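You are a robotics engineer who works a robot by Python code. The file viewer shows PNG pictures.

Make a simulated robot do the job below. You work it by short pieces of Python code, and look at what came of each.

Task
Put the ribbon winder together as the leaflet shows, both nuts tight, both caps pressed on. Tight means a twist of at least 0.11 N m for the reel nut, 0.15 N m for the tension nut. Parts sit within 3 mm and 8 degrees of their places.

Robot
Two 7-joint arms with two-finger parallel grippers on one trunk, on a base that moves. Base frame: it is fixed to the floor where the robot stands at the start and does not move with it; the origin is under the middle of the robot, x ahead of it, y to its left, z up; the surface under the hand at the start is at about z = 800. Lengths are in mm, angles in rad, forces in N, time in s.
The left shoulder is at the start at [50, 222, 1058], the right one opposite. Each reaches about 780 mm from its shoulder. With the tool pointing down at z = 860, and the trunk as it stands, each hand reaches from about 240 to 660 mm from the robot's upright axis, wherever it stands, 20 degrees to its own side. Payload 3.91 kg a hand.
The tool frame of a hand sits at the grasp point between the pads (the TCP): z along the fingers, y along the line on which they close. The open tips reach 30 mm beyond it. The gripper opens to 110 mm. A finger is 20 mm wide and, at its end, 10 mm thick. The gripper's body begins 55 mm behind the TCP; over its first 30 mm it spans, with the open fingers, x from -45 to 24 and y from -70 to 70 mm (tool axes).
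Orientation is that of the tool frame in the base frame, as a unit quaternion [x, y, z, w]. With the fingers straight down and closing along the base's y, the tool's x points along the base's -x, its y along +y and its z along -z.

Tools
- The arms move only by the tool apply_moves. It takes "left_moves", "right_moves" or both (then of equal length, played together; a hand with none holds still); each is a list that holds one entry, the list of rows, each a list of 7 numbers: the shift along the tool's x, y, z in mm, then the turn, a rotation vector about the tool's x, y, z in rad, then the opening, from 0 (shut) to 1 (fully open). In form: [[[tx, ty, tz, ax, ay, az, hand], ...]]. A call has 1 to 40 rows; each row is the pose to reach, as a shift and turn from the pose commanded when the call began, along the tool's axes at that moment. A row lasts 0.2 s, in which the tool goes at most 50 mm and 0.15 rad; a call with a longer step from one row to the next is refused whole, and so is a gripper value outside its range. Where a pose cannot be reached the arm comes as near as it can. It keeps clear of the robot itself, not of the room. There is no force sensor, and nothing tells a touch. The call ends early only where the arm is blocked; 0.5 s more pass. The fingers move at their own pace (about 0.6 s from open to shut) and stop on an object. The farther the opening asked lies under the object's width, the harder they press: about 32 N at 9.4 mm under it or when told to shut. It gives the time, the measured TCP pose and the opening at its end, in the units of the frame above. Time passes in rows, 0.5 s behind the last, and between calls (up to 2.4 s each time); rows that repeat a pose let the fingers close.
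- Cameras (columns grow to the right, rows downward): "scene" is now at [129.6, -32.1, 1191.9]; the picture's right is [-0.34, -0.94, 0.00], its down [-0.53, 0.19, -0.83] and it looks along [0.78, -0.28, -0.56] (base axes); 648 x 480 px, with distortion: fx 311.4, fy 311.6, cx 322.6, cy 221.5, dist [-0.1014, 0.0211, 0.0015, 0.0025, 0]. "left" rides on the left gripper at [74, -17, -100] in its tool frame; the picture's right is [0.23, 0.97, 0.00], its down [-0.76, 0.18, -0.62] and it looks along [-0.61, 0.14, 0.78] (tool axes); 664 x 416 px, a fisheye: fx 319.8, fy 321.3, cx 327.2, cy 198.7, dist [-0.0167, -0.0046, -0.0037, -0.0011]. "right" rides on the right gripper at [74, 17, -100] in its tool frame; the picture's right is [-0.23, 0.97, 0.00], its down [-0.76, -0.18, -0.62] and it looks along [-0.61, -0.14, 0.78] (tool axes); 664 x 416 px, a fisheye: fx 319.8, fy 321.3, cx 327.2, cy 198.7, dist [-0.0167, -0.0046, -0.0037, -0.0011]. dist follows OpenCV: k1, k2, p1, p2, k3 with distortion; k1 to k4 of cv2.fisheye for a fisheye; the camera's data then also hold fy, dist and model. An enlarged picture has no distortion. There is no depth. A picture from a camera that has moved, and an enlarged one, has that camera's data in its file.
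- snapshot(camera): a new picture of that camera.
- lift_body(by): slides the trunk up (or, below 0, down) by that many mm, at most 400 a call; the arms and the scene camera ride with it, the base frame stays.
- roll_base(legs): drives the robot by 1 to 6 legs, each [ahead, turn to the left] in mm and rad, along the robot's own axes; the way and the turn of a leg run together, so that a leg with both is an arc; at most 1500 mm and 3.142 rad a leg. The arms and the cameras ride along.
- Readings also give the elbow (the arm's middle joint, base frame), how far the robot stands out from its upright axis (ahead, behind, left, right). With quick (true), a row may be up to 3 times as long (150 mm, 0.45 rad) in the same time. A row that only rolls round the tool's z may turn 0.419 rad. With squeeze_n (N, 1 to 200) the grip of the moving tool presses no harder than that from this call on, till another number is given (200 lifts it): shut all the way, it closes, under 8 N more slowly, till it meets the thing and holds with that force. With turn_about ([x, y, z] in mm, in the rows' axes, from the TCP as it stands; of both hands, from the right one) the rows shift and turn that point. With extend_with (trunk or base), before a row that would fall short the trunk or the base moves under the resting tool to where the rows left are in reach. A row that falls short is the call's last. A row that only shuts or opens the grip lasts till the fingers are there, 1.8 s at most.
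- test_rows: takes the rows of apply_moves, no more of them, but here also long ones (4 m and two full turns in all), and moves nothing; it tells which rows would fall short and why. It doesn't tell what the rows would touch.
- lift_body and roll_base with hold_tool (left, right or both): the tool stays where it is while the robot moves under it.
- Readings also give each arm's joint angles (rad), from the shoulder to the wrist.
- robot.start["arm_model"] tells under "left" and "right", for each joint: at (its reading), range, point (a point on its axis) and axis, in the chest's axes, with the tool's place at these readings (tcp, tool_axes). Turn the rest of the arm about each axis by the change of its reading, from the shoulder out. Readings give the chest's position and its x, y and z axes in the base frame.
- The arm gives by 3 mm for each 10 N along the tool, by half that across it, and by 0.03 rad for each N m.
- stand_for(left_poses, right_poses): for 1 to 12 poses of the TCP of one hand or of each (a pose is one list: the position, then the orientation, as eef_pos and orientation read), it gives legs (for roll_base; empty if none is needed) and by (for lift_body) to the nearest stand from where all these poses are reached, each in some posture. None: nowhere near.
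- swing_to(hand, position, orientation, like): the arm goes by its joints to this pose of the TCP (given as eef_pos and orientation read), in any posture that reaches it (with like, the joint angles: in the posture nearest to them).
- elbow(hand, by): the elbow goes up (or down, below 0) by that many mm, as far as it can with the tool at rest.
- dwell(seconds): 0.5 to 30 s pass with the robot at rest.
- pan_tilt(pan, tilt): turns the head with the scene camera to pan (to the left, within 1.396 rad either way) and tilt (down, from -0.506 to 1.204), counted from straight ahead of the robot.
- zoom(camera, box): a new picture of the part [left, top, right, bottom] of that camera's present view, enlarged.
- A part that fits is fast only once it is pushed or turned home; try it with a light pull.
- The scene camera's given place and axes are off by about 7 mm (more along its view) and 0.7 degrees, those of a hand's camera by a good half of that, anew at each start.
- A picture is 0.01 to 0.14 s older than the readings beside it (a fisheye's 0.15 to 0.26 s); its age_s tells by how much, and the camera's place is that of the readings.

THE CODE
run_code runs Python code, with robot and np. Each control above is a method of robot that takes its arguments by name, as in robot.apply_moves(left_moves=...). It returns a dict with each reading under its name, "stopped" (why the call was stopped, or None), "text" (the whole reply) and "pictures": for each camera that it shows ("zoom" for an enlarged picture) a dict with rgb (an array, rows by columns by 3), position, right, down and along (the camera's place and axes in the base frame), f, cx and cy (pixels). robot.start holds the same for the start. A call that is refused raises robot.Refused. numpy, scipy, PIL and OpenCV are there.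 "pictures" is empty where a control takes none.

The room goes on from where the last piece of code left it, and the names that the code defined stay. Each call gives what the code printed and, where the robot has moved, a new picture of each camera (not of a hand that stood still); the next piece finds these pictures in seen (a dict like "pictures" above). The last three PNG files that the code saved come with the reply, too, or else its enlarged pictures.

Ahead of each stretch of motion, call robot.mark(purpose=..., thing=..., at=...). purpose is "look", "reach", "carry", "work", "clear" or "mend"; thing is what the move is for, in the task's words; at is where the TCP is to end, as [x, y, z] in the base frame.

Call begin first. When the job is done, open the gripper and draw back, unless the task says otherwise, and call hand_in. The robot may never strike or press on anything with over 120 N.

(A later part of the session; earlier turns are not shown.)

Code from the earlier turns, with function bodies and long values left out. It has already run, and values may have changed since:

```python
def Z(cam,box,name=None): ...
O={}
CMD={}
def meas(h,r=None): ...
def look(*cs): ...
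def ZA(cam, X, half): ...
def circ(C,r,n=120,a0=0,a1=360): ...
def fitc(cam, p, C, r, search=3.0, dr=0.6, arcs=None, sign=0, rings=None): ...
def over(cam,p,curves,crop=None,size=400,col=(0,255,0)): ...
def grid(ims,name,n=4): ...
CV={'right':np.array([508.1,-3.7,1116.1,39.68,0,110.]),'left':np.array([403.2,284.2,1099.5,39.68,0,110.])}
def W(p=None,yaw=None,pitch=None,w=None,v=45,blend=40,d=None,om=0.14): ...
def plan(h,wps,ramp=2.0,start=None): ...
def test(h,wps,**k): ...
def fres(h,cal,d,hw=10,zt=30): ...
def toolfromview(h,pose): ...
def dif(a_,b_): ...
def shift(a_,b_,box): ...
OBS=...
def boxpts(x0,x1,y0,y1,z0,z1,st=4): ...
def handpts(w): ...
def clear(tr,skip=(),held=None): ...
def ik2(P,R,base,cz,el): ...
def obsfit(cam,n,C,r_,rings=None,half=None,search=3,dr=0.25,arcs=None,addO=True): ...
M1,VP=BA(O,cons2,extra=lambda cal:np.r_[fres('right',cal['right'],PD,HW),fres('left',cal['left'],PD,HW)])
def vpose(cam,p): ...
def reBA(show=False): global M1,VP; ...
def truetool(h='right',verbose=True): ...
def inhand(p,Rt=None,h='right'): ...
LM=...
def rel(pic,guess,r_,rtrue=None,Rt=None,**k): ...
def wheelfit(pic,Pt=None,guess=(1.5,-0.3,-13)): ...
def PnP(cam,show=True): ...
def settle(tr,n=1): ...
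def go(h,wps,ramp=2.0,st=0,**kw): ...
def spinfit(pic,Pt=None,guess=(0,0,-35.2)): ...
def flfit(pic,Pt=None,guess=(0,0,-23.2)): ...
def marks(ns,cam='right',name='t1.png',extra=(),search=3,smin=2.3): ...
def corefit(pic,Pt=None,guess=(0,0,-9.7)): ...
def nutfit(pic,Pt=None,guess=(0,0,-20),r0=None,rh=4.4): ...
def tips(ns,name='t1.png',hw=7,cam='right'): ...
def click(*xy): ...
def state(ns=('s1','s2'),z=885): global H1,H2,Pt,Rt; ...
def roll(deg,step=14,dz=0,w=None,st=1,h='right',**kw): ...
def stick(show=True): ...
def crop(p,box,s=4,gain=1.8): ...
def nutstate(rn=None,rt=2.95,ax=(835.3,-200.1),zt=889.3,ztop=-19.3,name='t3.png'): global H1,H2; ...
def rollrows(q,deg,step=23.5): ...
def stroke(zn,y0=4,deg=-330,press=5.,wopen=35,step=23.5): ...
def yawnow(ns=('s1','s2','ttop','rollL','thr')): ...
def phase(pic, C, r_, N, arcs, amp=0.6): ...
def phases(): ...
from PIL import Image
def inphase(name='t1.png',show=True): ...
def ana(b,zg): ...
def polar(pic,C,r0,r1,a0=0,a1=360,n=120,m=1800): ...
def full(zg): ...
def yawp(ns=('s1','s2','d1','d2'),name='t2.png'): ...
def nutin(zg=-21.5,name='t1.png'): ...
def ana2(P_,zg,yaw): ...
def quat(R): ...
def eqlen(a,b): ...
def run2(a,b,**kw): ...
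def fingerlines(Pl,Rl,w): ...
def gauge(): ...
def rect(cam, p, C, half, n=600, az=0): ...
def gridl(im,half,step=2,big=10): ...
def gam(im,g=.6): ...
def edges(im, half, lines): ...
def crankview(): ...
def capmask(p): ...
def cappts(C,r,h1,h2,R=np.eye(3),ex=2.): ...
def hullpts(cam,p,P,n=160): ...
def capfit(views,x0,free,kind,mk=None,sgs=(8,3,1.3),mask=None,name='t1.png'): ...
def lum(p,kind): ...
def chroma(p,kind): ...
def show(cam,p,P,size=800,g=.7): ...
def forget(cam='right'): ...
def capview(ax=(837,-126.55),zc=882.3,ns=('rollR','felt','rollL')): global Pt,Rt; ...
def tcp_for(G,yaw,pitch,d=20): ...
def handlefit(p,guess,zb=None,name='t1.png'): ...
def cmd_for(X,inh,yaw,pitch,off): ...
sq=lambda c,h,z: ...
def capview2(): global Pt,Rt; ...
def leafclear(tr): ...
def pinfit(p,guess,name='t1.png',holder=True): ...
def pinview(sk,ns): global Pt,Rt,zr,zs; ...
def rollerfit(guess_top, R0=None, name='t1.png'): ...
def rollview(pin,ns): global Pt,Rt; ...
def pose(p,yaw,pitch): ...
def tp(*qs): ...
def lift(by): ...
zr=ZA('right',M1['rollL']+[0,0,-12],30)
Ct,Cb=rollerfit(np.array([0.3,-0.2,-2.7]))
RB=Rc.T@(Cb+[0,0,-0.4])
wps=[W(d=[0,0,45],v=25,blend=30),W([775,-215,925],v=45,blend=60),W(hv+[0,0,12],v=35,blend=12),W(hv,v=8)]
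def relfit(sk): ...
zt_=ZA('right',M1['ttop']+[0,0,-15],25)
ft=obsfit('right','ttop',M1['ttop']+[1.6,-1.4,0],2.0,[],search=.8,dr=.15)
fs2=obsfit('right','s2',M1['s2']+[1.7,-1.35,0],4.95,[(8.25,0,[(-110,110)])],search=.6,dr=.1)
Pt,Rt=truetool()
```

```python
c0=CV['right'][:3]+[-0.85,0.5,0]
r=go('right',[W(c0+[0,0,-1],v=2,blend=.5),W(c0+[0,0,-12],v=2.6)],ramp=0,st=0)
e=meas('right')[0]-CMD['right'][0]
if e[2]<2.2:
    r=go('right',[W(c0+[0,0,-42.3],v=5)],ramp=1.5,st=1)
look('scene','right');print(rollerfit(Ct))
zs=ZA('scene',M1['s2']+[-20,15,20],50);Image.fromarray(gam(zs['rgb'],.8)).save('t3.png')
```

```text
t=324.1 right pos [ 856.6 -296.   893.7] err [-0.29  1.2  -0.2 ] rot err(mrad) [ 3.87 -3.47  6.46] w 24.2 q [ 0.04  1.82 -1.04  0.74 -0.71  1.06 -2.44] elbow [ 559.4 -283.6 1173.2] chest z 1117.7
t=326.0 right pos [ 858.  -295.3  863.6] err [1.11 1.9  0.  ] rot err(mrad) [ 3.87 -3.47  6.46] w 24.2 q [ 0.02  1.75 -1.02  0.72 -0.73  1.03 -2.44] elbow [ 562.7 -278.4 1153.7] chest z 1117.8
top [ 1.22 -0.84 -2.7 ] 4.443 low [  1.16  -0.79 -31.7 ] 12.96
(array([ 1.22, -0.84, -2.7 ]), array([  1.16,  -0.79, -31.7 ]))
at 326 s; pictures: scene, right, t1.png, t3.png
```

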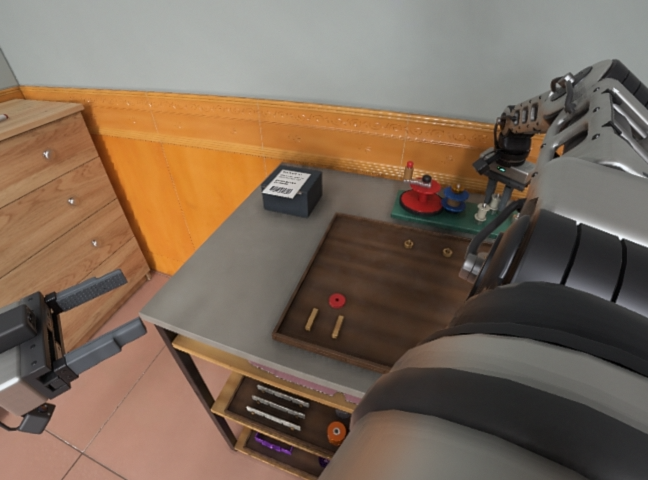

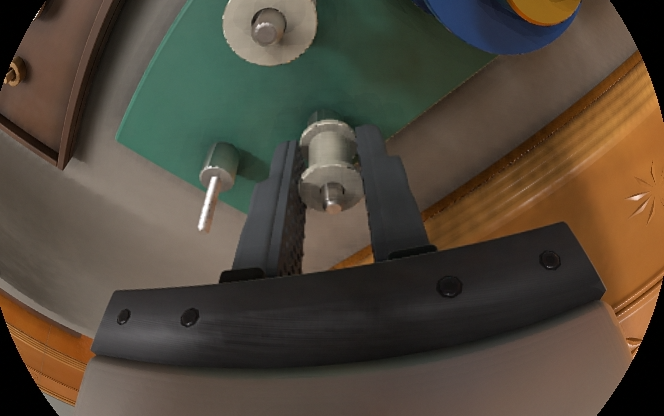

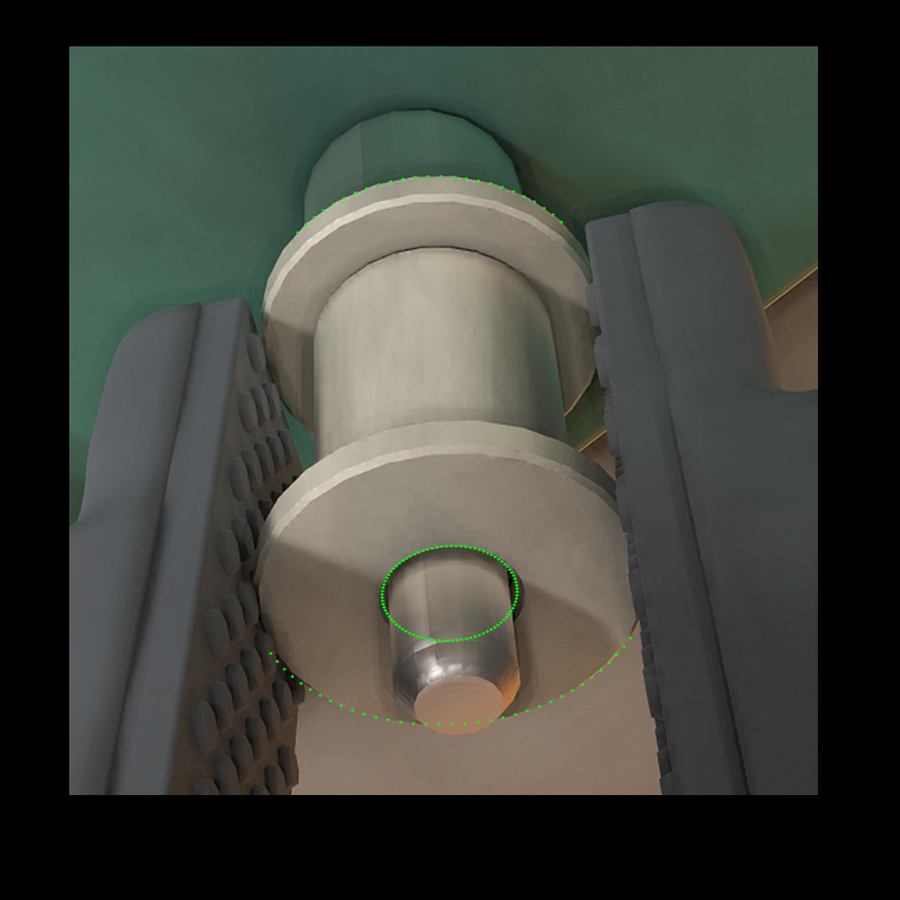

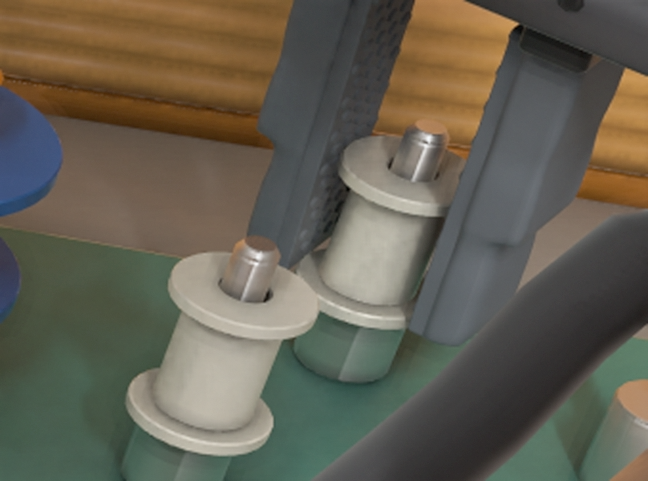

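```python
import os;print([ (f,Image.open(f).size) for f in ('l1.png','l2.png','l3.png')])
for i,f in enumerate(('l1.png','l2.png','l3.png')): Image.open(f).save(f'v{i}.png')
```

```text
[('l1.png', (1685, 625)), ('l2.png', (1685, 625)), ('l3.png', (1685, 625))]
at 326 s; pictures: v0.png, v1.png, v2.png
```

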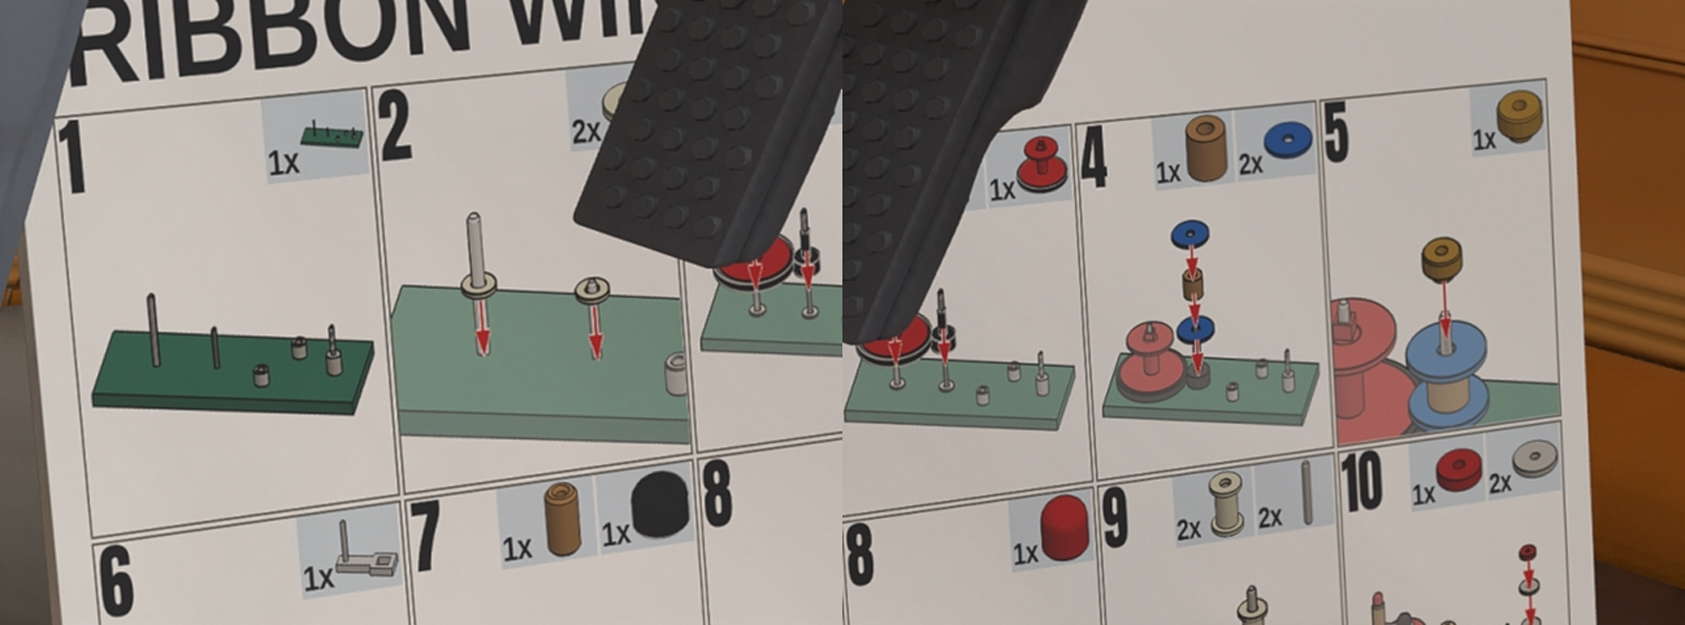

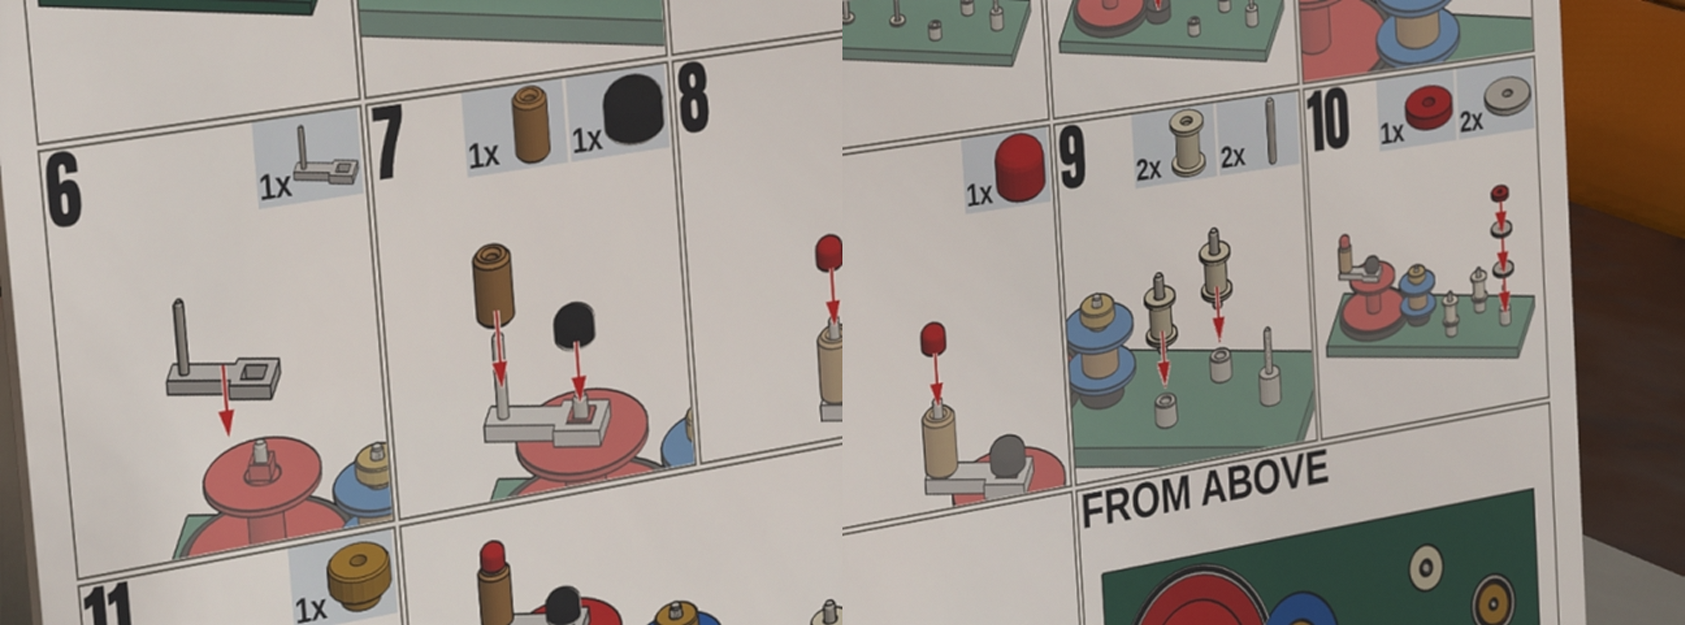

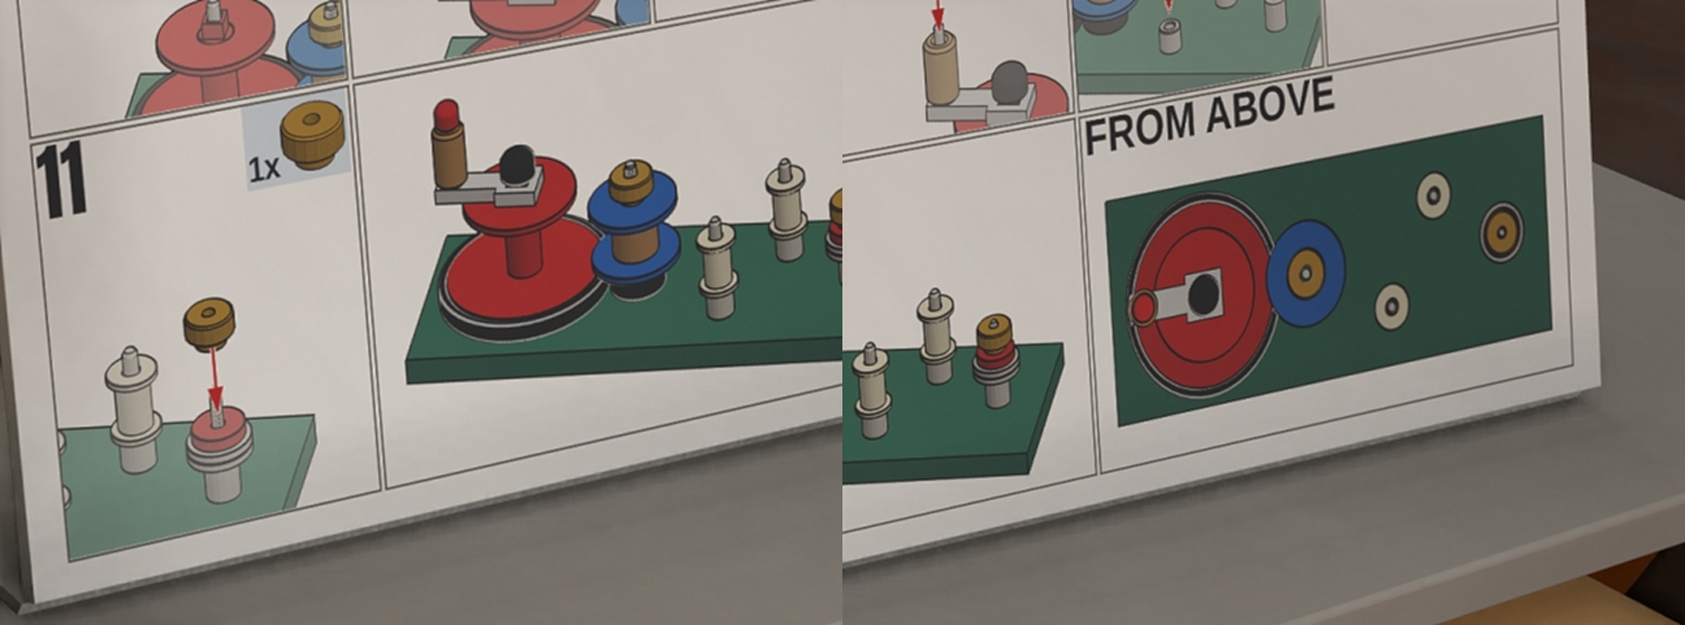

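```python
for z in (834,835,836,837):
    g=fitc('right',zt_,[831.2,-346.6,z],8.3,search=2,dr=.6,arcs=[(-140,140)]);print(z,g['C'],round(g['r'],2),round(g['s'],2))
Image.fromarray(gam(over('right',zt_,g['draw'],size=700),.8)).save('t2.png');print(M1['ttop'])
LM['pin1t']=(2.7,[]);LM['pin2t']=(2.7,[])
fs=marks(['pin1t','pin2t','ttop'],smin=2,name='t1.png',search=4)
```

```text
834 [ 831.34 -346.93  834.  ] 8.72 4.54
835 [ 831.13 -346.21  835.  ] 8.67 4.54
836 [ 830.92 -345.5   836.  ] 8.61 4.54
837 [ 830.68 -344.79  837.  ] 8.56 4.54
[ 831.23 -346.57  866.42]
right pin1t [ 806.46 -260.76  869.7 ] r 2.85 s 2.57
right pin2t [ 862.31 -296.45  869.8 ] r 2.801 s 3.3
right ttop [ 831.09 -343.1   866.42] r 1.85 s 2.92
at 326 s; pictures: t2.png, t1.png
```

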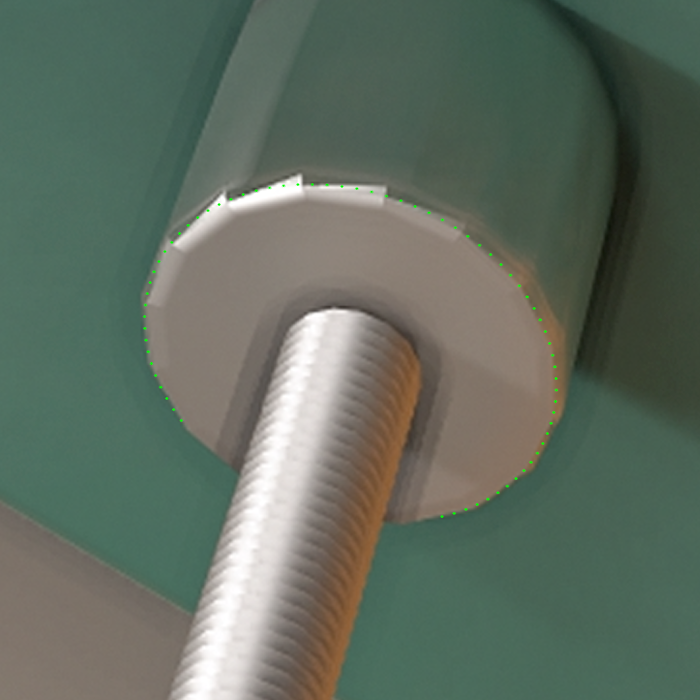

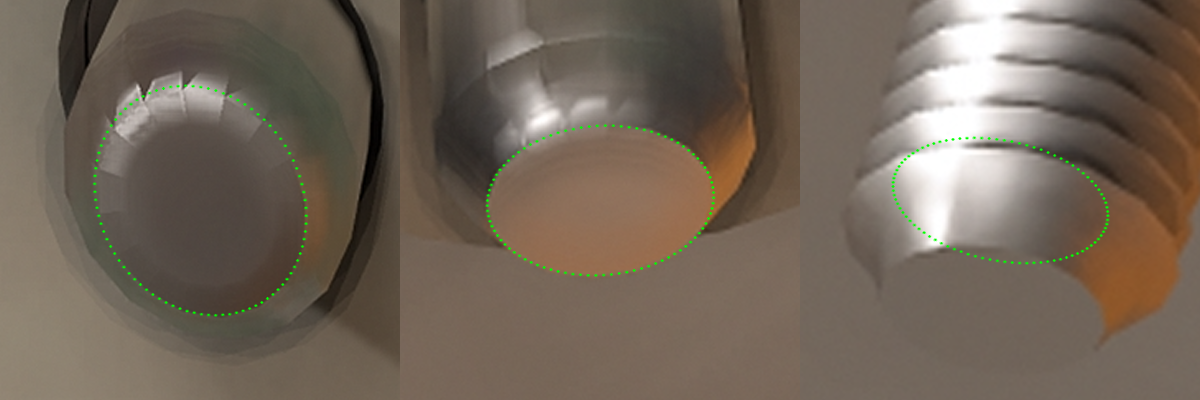

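```python
O['ttop'].pop();M1['tcol']=np.array([831.23,-346.57,834.5]);LM['tcol']=(8.7,[])
OBS['roll2']=(860.7,-297.2,13,861)
robot.mark(purpose='clear',thing='second roller',at=[856.9,-297.2,915])
go('right',[W(w=35)],ramp=0)
wps=[W(d=[0,0,52],v=22,blend=14),W([760,-285,915],-70,4,42,v=45,blend=50),W([679.0,-267.2,868],-96,0,45,v=35)]
clear(plan('right',wps));test('right',wps)
robot.mark(purpose='reach',thing='first steel disc',at=[679,-267.2,842])
go('right',wps,st=2)
look('scene','right');fs=marks(['d1','d2','nut2'],smin=3.5,name='t2.png',search=5);PnP('right');Pt,Rt=truetool()
```

```text
t=326.7 right pos [ 859.1 -295.8  863.5] err [ 2.21  1.4  -0.1 ] rot err(mrad) [ 3.87 -3.47  6.46] w 35.0 q [ 0.02  1.75 -1.01  0.71 -0.74  1.03 -2.44] elbow [ 565.4 -280.1 1153.3] chest z 1117.7
clearance [('roll2', 2.3), ('s2', 9.2), ('pin2', 11.3), ('pin1', 12.5), ('disc1', 15.7)]
12 rows
every row is in reach
t=329.7 right pos [ 680.2 -266.4  867.6] err [ 1.2  0.8 -0.4] rot err(mrad) [ 2.82 -0.15  4.31] w 43.8 q [ 0.01  2.26 -1.37  1.73 -0.32  0.56 -1.42] elbow [ 510.  -270.6 1292.3] chest z 1118.0
right d1 [ 681.35 -268.4   818.  ] r 16.988 s 7.0
right d2 [ 680.88 -323.78  818.  ] r 17.012 s 6.74
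right nut2 [ 474.7  -390.33  822.22] r 3.239 s 0.58
nut2 rejected
PnP shift [-1.44  0.81 -0.26] [0.81 0.43 3.2 ] {'d1': 0.12, 'd2': 0.16}
true tool [ 681.08 -266.01  867.34] minus cmd [ 2.08  1.19 -0.66] rot mrad [ 3.32  1.54 10.03]
at 330 s; pictures: scene, right, t2.png
```

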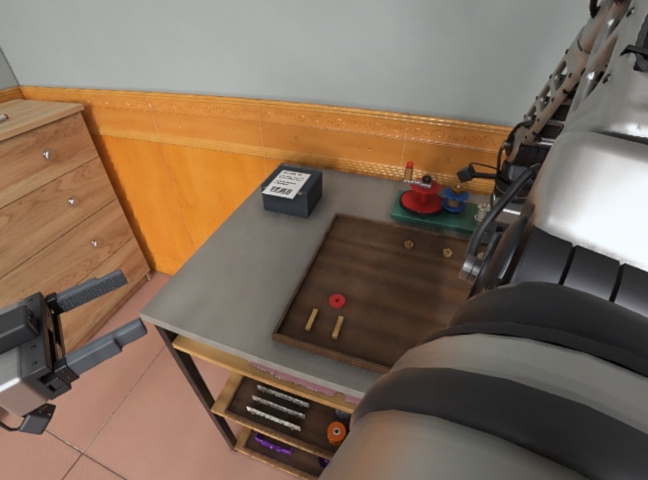

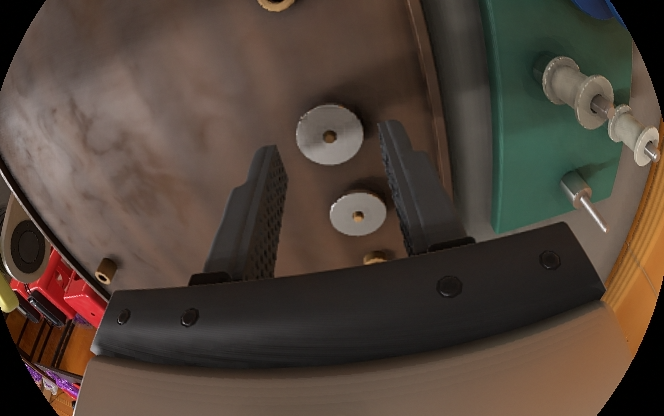

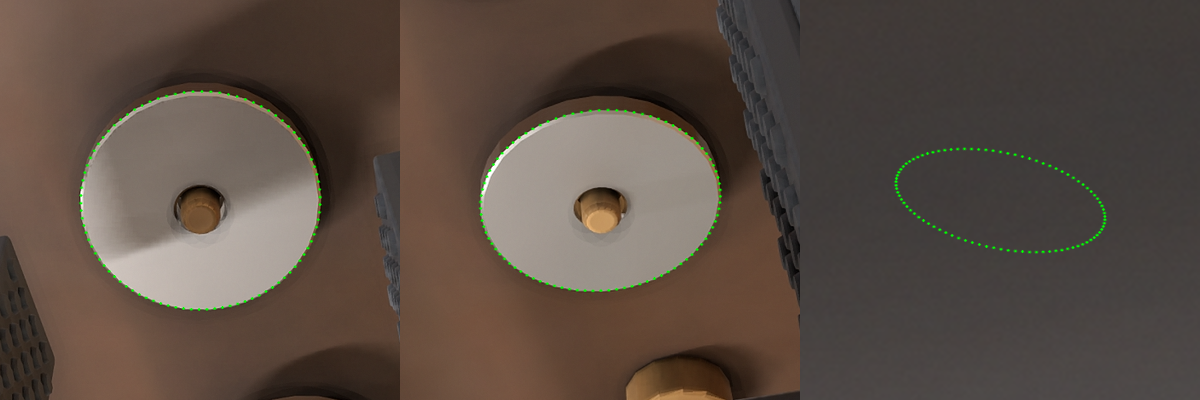

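```python
go('right',[W([677.9,-268.5,841.8],w=43,v=11)],ramp=2)
go('right',[W(w=0)],ramp=0,squeeze_n=22)
look('right')
def discfit(g0,r_=17.0,rh=3.55,name='t1.png',arcs=[(-60,60),(120,240)],dr=.25):
    Rc=CMD['right'][1];q=inhand(Z('right',[271,85,391,205]),Rc)
    g=fitc('right',q,g0,r_,search=3,dr=dr,arcs=arcs)
    gh=fitc('right',q,g['C'],rh,search=1,dr=.4)
    print('outer',g['C'],round(g['r'],3),'hole',gh['C'],round(gh['r'],2));Image.fromarray(gam(over('right',q,g['draw']+gh['draw'],size=900),.9)).save(name)
    return g['C'],gh['C']
Dc,Dh=discfit(np.array([0,0,-23.2]))
```

```text
t=331.2 right pos [ 679.1 -268.5  840.4] err [ 1.2  0.  -1.4] rot err(mrad) [5.8  2.53 5.65] w 43.1 q [-0.    2.18 -1.37  1.71 -0.33  0.51 -1.41] elbow [ 523.8 -272.5 1273. ] chest z 1118.0
t=332.2 right pos [ 679.1 -268.5  840.4] err [ 1.2  0.  -1.4] rot err(mrad) [5.8  2.53 5.65] w 33.2 q [-0.    2.18 -1.37  1.71 -0.33  0.51 -1.41] elbow [ 523.8 -272.5 1273. ] chest z 1118.0
outer [ -0.17  -0.47 -23.2 ] 17.153 hole [ -0.38  -0.5  -23.2 ] 3.63
at 332 s; pictures: scene, right, t1.png
```

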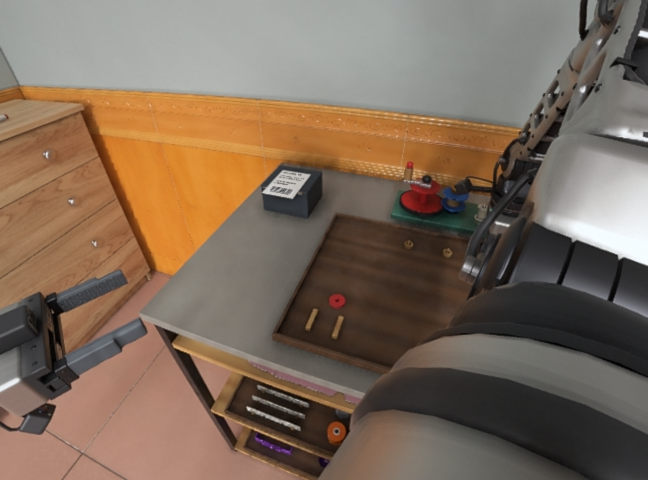

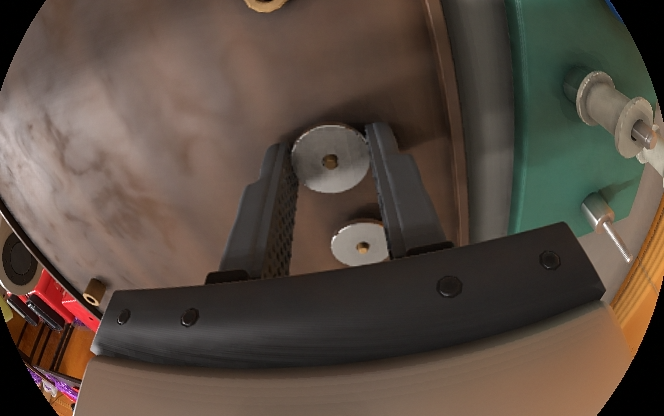

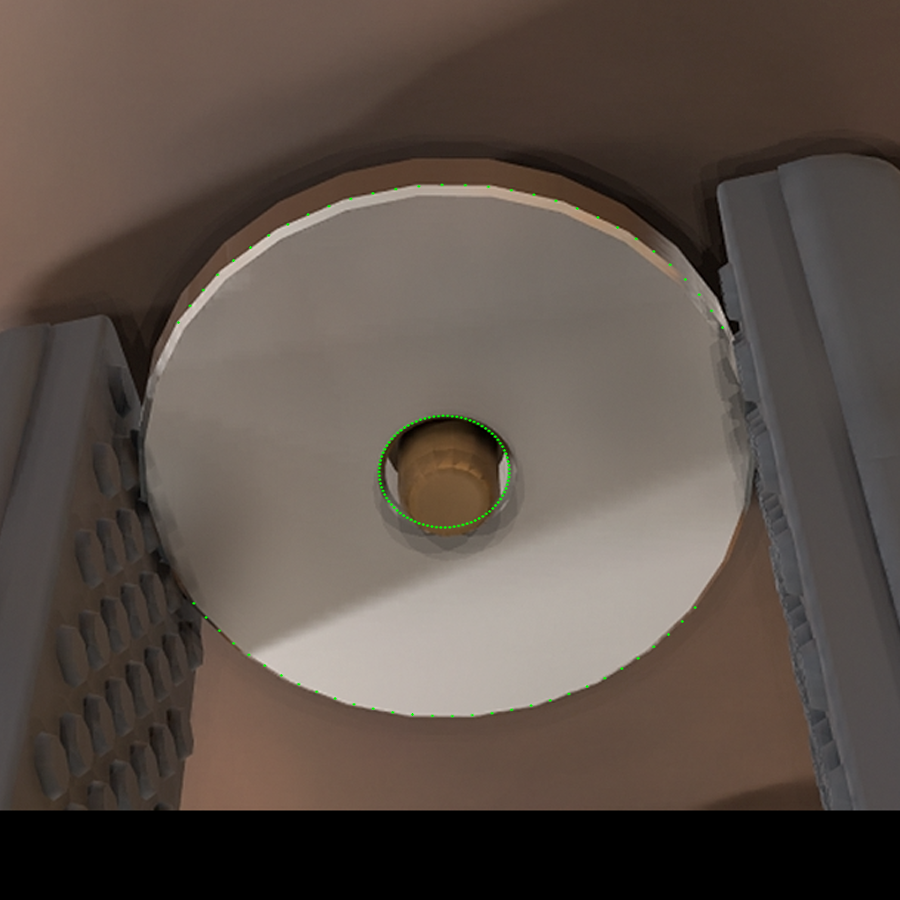

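```python
Rc=CMD['right'][1];DT=Rc.T@np.array([-0.3,0.1,-22.2]);print(DT)
heldd=np.vstack([circ(np.array([0,0,dz]),17,16) for dz in(-22.2,-25.7)])@Rc
OBS['disc1']=(680,-267.4,8,821)
hv=cmd_for(M1['ttop']+[0,0,3+3.5],DT,-96,0,np.array([2.3,1.1,-0.8]));print(hv)
wps=[W(d=[0,0,30],v=14,blend=15),W([770,-320,912],v=45,blend=50),W(hv+[0,0,13],v=30,blend=10),W(hv,v=8)]
tr=plan('right',wps);clear(tr,held=heldd);test('right',wps)
robot.mark(purpose='carry',thing='first steel disc onto the tension post',at=[float(hv[0]),float(hv[1]),861.5])
go('right',wps,st=2)
def postview(ns,rout=17,rh=3.6,th=3.5):
    global Pt,Rt,zr
    look('scene','right');fs=marks(list(ns),smin=3.5,name='t2.png',search=5) if ns else []
    zr=ZA('right',M1['ttop']+[0,0,-6],34)
    Pt,Rt=truetool();B_=Pt+Rt@DT;print('part top',B_)
    Image.fromarray(gam(over('right',zr,[circ(B_,rout,40),circ(B_,rh,24),circ(M1['tcol'],8.7,30),circ(M1['ttop'],2,16)],size=1000),.8)).save('t1.png')
postview(['d2'])
```

```text
[ 0.07 -0.31 22.2 ]
[ 829.23 -347.77  895.92]
clearance [('disc1', -5.9), ('t', -1.4), ('disc2', 19.8), ('tc', 29.9), ('roll2', 31.3)]
10 rows
every row is in reach
t=334.7 right pos [ 832.4 -346.5  895.9] err [ 3.17  1.27 -0.02] rot err(mrad) [2.97 2.68 5.65] w 33.2 q [ 0.07  1.79 -1.34  0.59 -0.31  1.23 -1.66] elbow [ 559.2 -290.  1161.8] chest z 1117.3
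right d2 [ 677.67 -324.05  818.  ] r 16.848 s 8.49
true tool [ 831.86 -347.15  895.67] minus cmd [ 2.63  0.62 -0.25] rot mrad [-0.31  2.08  4.33]
part top [ 831.51 -347.06  873.47]
at 335 s; pictures: scene, right, t2.png, t1.png
```

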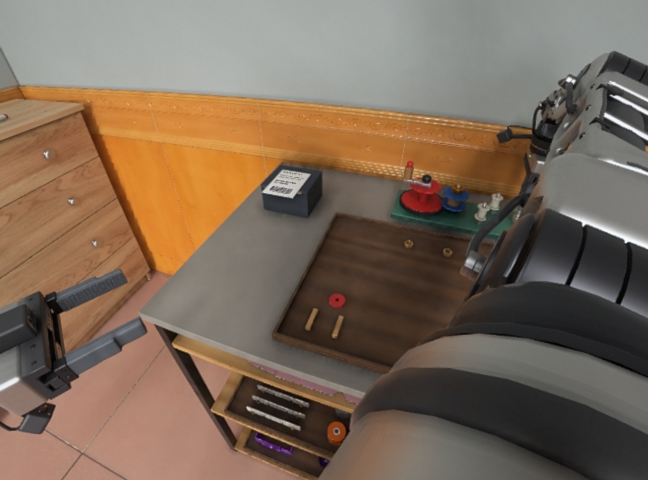

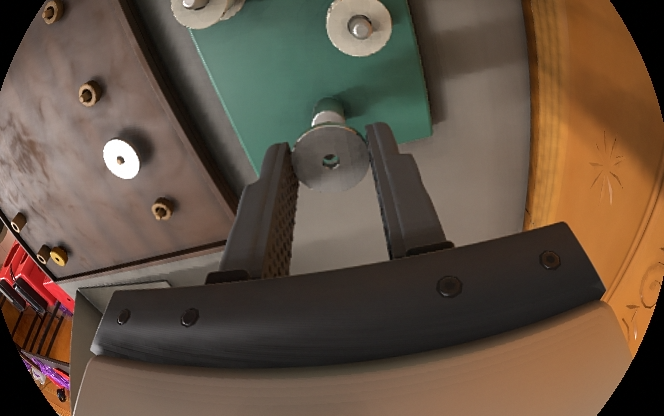

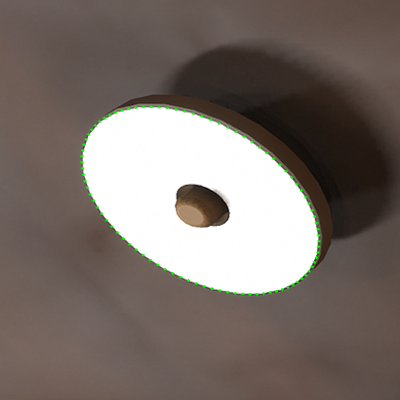

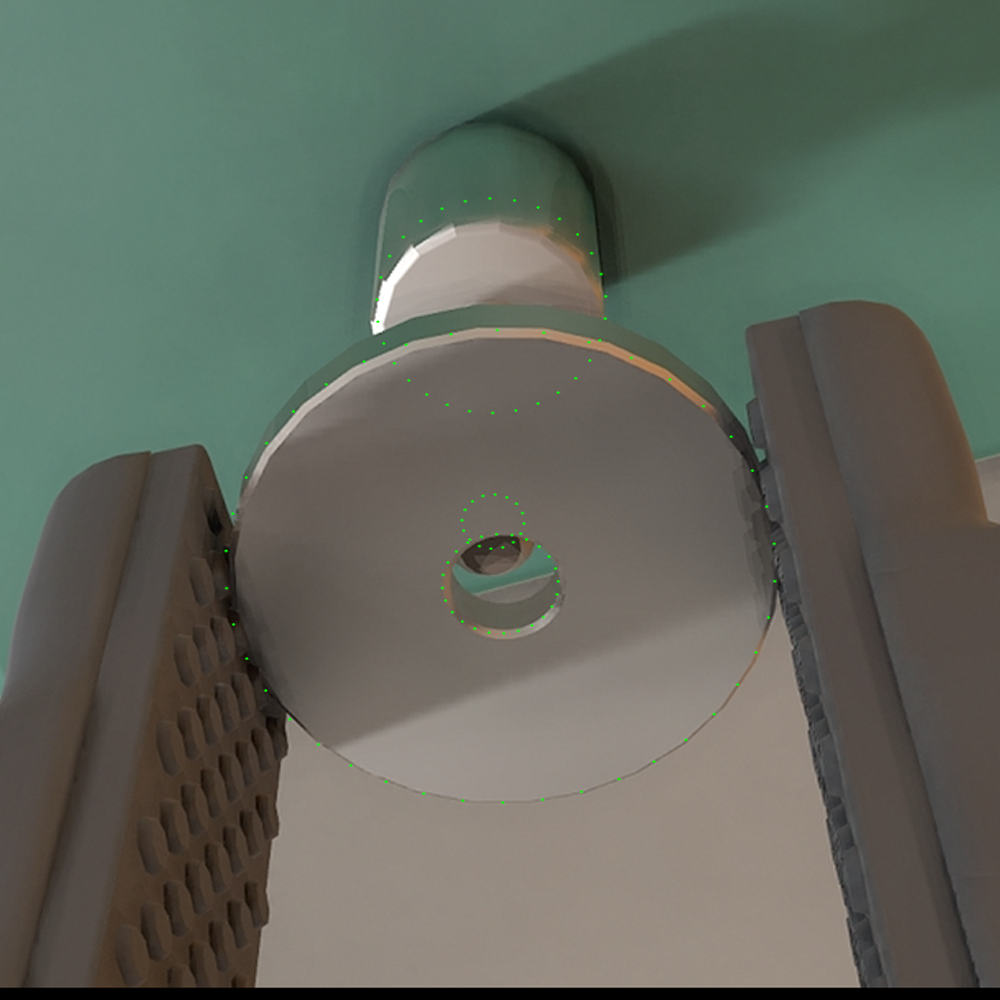

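```python
M1['roll2t']=np.array([860.7,-297.2,860.2])
def postfix(rout=17,rh=3.6,arc=70,extra=()):
    global Pt,Rt
    f1=obsfit('right','tcol',M1['tcol'],8.7,[],search=3,dr=.1,arcs=[(-arc,arc)],half=22)
    f2=obsfit('right','pin2t',M1['pin2t'],2.8,[],search=3,dr=.15)
    PnP('right');Pt,Rt=truetool()
    zr=ZA('right',M1['ttop']+[0,0,-6],26);B_=Pt+Rt@DT
    gh=fitc('right',zr,B_,rh,search=1,dr=.3);print('hole',gh['C'],round(gh['r'],2),'off',gh['C'][:2]-M1['ttop'][:2])
    grid([f1['im'],f2['im']],'t2.png')
    Image.fromarray(gam(over('right',zr,[circ(B_,rout,40)]+gh['draw']+[circ(M1['tcol'],8.7,30),circ(M1['ttop'],2,16)],size=1000),.8)).save('t1.png')
postfix()
```

```text
right tcol [ 830.4  -348.22  834.5 ] r 8.65 s 4.57
right pin2t [ 860.03 -298.64  869.8 ] r 2.905 s 2.69
PnP shift [ 0.64  1.35 -1.17] [-1.04 -1.11  0.11] {'d2': 0.12, 'pin2t': 0.06, 'tcol': 0.15}
true tool [ 832.61 -345.91  894.55] minus cmd [ 3.38  1.86 -1.37] rot mrad [-1.35  0.97  4.44]
hole [ 832.58 -345.82  872.35] 3.4 off [1.35 0.75]
at 335 s; pictures: t2.png, t1.png
```

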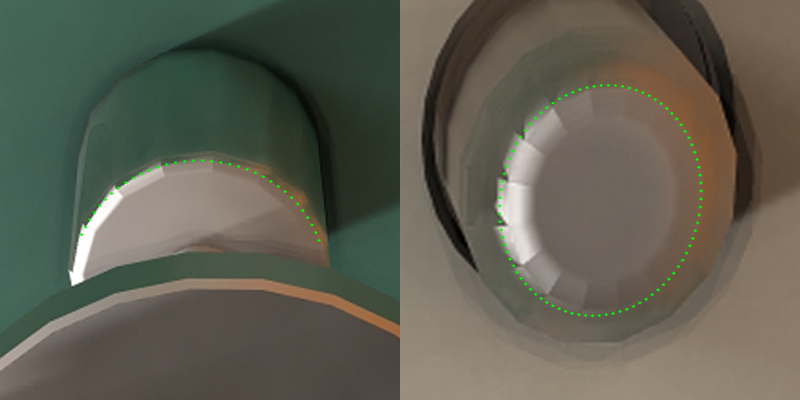

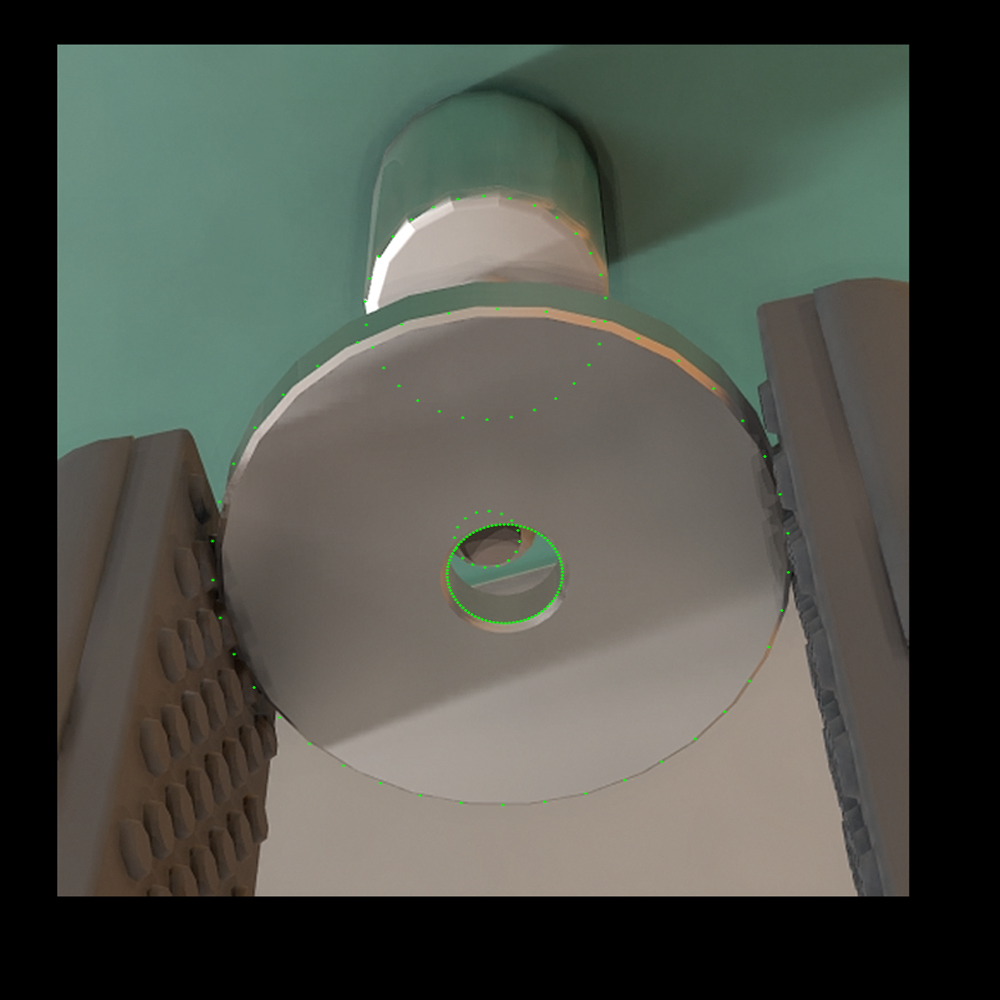

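```python
c0=CV['right'][:3]+[-1.1,-0.55,0]
r=go('right',[W(c0+[0,0,-.8],v=2,blend=.4),W(c0+[0,0,-10],v=2.4)],ramp=0,st=0)
e=meas('right')[0]-CMD['right'][0]
if e[2]<1.8:
    r=go('right',[W(c0+[0,0,-34.0],v=5)],ramp=1.5,st=1)
look('scene','right');print(discfit(np.array([-0.3,0.1,-22.2])))
```

```text
t=336.2 right pos [ 830.2 -346.8  885.2] err [ 2.07  1.52 -0.72] rot err(mrad) [2.97 2.68 5.65] w 33.2 q [ 0.07  1.77 -1.35  0.58 -0.31  1.22 -1.67] elbow [ 558.1 -286.7 1155.5] chest z 1117.3
t=337.9 right pos [ 830.2 -347.1  861.7] err [ 2.07  1.22 -0.22] rot err(mrad) [2.97 2.68 5.65] w 33.2 q [ 0.07  1.71 -1.35  0.55 -0.31  1.19 -1.67] elbow [ 561.3 -286.7 1143.8] chest z 1117.3
outer [  0.03   0.16 -22.2 ] 16.976 hole [  0.21  -0.18 -22.2 ] 3.55
(array([  0.03,   0.16, -22.2 ]), array([  0.21,  -0.18, -22.2 ]))
at 338 s; pictures: scene, right, t1.png
```

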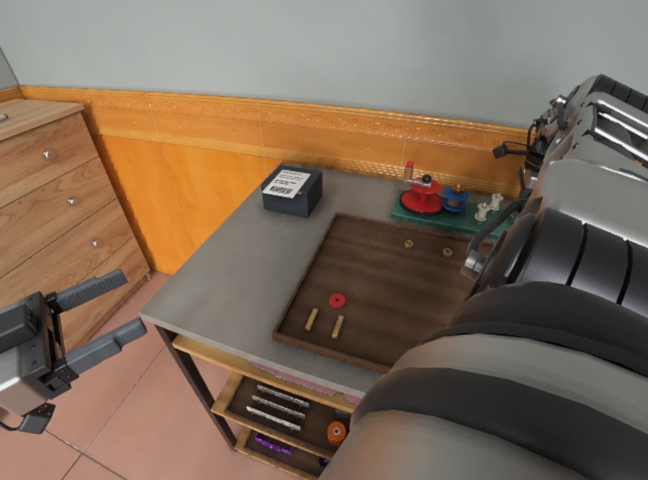

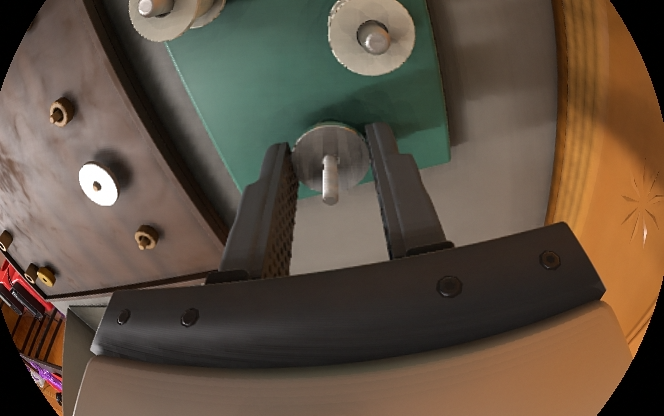

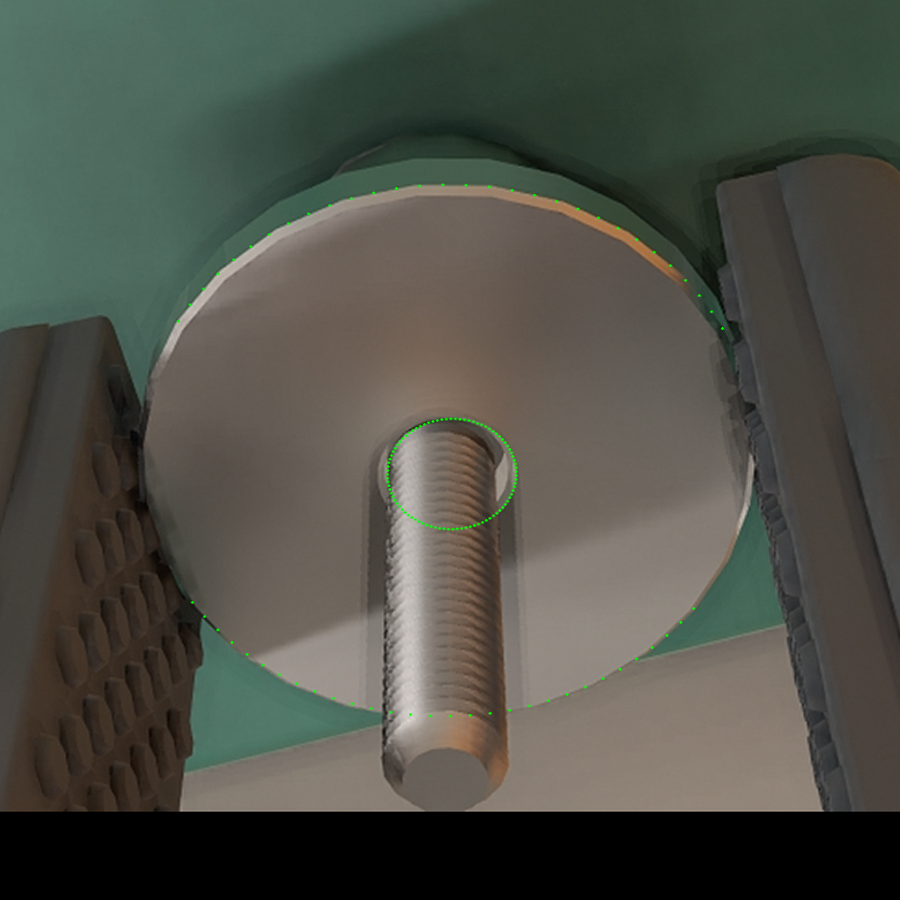

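```python
f1=obsfit('right','ttop',M1['ttop']+[-.5,-1.6,0],2.0,[],search=1.5,dr=.15);f2=obsfit('right','pin2t',M1['pin2t'],2.8,[],search=3,dr=.15);f3=obsfit('right','d2',M1['d2'],17,[],search=4,dr=.2)
grid([f1['im'],f2['im'],f3['im']],'t2.png');PnP('right');Pt,Rt=truetool();print(Pt+Rt@DT)
```

```text
right ttop [ 832.02 -346.68  866.42] r 1.975 s 3.19
right pin2t [ 861.29 -297.54  869.8 ] r 2.866 s 2.49
right d2 [ 680.71 -322.72  818.  ] r 16.705 s 7.22
PnP shift [-0.7   0.55  0.4 ] [-1.37 -1.34  0.31] {'ttop': 0.12, 'd2': 0.14, 'pin2t': 0.05}
true tool [ 831.58 -347.09  860.89] minus cmd [ 3.45  1.23 -1.03] rot mrad [ 0.99 -1.34  5.54]
[ 831.31 -346.97  838.69]
at 338 s; pictures: t2.png
```

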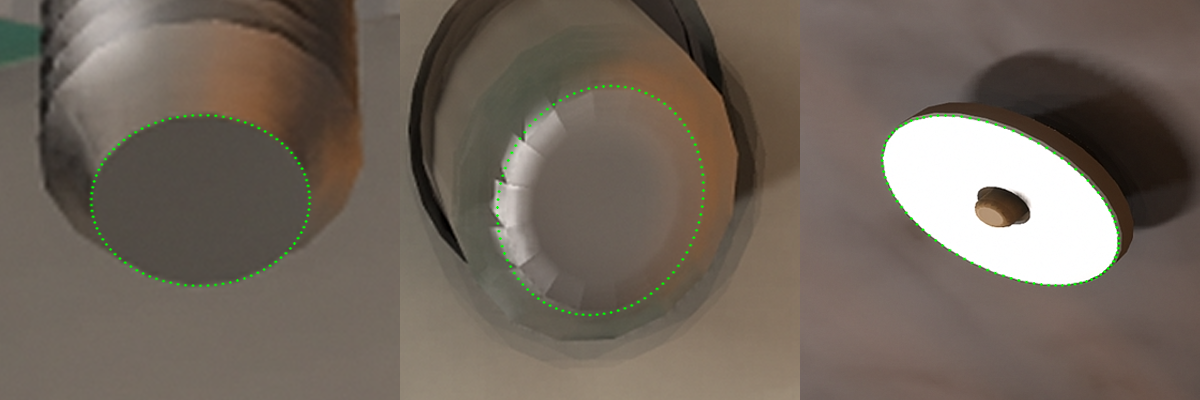

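```python
robot.mark(purpose='clear',thing='first steel disc',at=[828.1,-348.3,905])
go('right',[W(w=43)],ramp=0)
OBS['tdisc']=(831.2,-346.6,17,839)
wps=[W(d=[0,0,48],v=22,blend=10),W([700,-327,895],v=45,blend=40),W([677.9,-323.7,862],v=25,blend=10),W([677.9,-323.7,842.2],v=11)]
clear(plan('right',wps))
robot.mark(purpose='reach',thing='second steel disc',at=[677.9,-323.7,842.2])
go('right',wps)
go('right',[W(w=0)],ramp=0,squeeze_n=22)
look('right');Dc,Dh=discfit(np.array([0,0,-22.6]))
```

```text
t=338.7 right pos [ 830.3 -347.1  861.7] err [ 2.17  1.22 -0.22] rot err(mrad) [2.97 2.68 5.65] w 43.1 q [ 0.07  1.71 -1.35  0.55 -0.31  1.19 -1.67] elbow [ 561.3 -286.7 1143.8] chest z 1117.3
clearance [('tdisc', 1.7), ('disc2', 3.0), ('t', 5.4), ('tc', 8.8), ('roll2', 31.3)]
t=341.2 right pos [ 679.2 -323.2  841.5] err [ 1.3  0.5 -0.7] rot err(mrad) [2.97 2.68 5.65] w 43.1 q [ 0.14  2.17 -1.58  1.64 -0.25  0.55 -1.61] elbow [ 516.7 -297.5 1266.6] chest z 1117.4
t=342.2 right pos [ 679.2 -323.3  841.3] err [ 1.3  0.4 -0.9] rot err(mrad) [ 2.83 -0.15  5.65] w 33.1 q [ 0.14  2.17 -1.58  1.64 -0.25  0.55 -1.61] elbow [ 516.7 -297.5 1266.6] chest z 1117.4
outer [  0.08   1.12 -22.6 ] 16.911 hole [  0.19   0.97 -22.6 ] 3.53
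at 342 s; pictures: scene, right, t1.png
```

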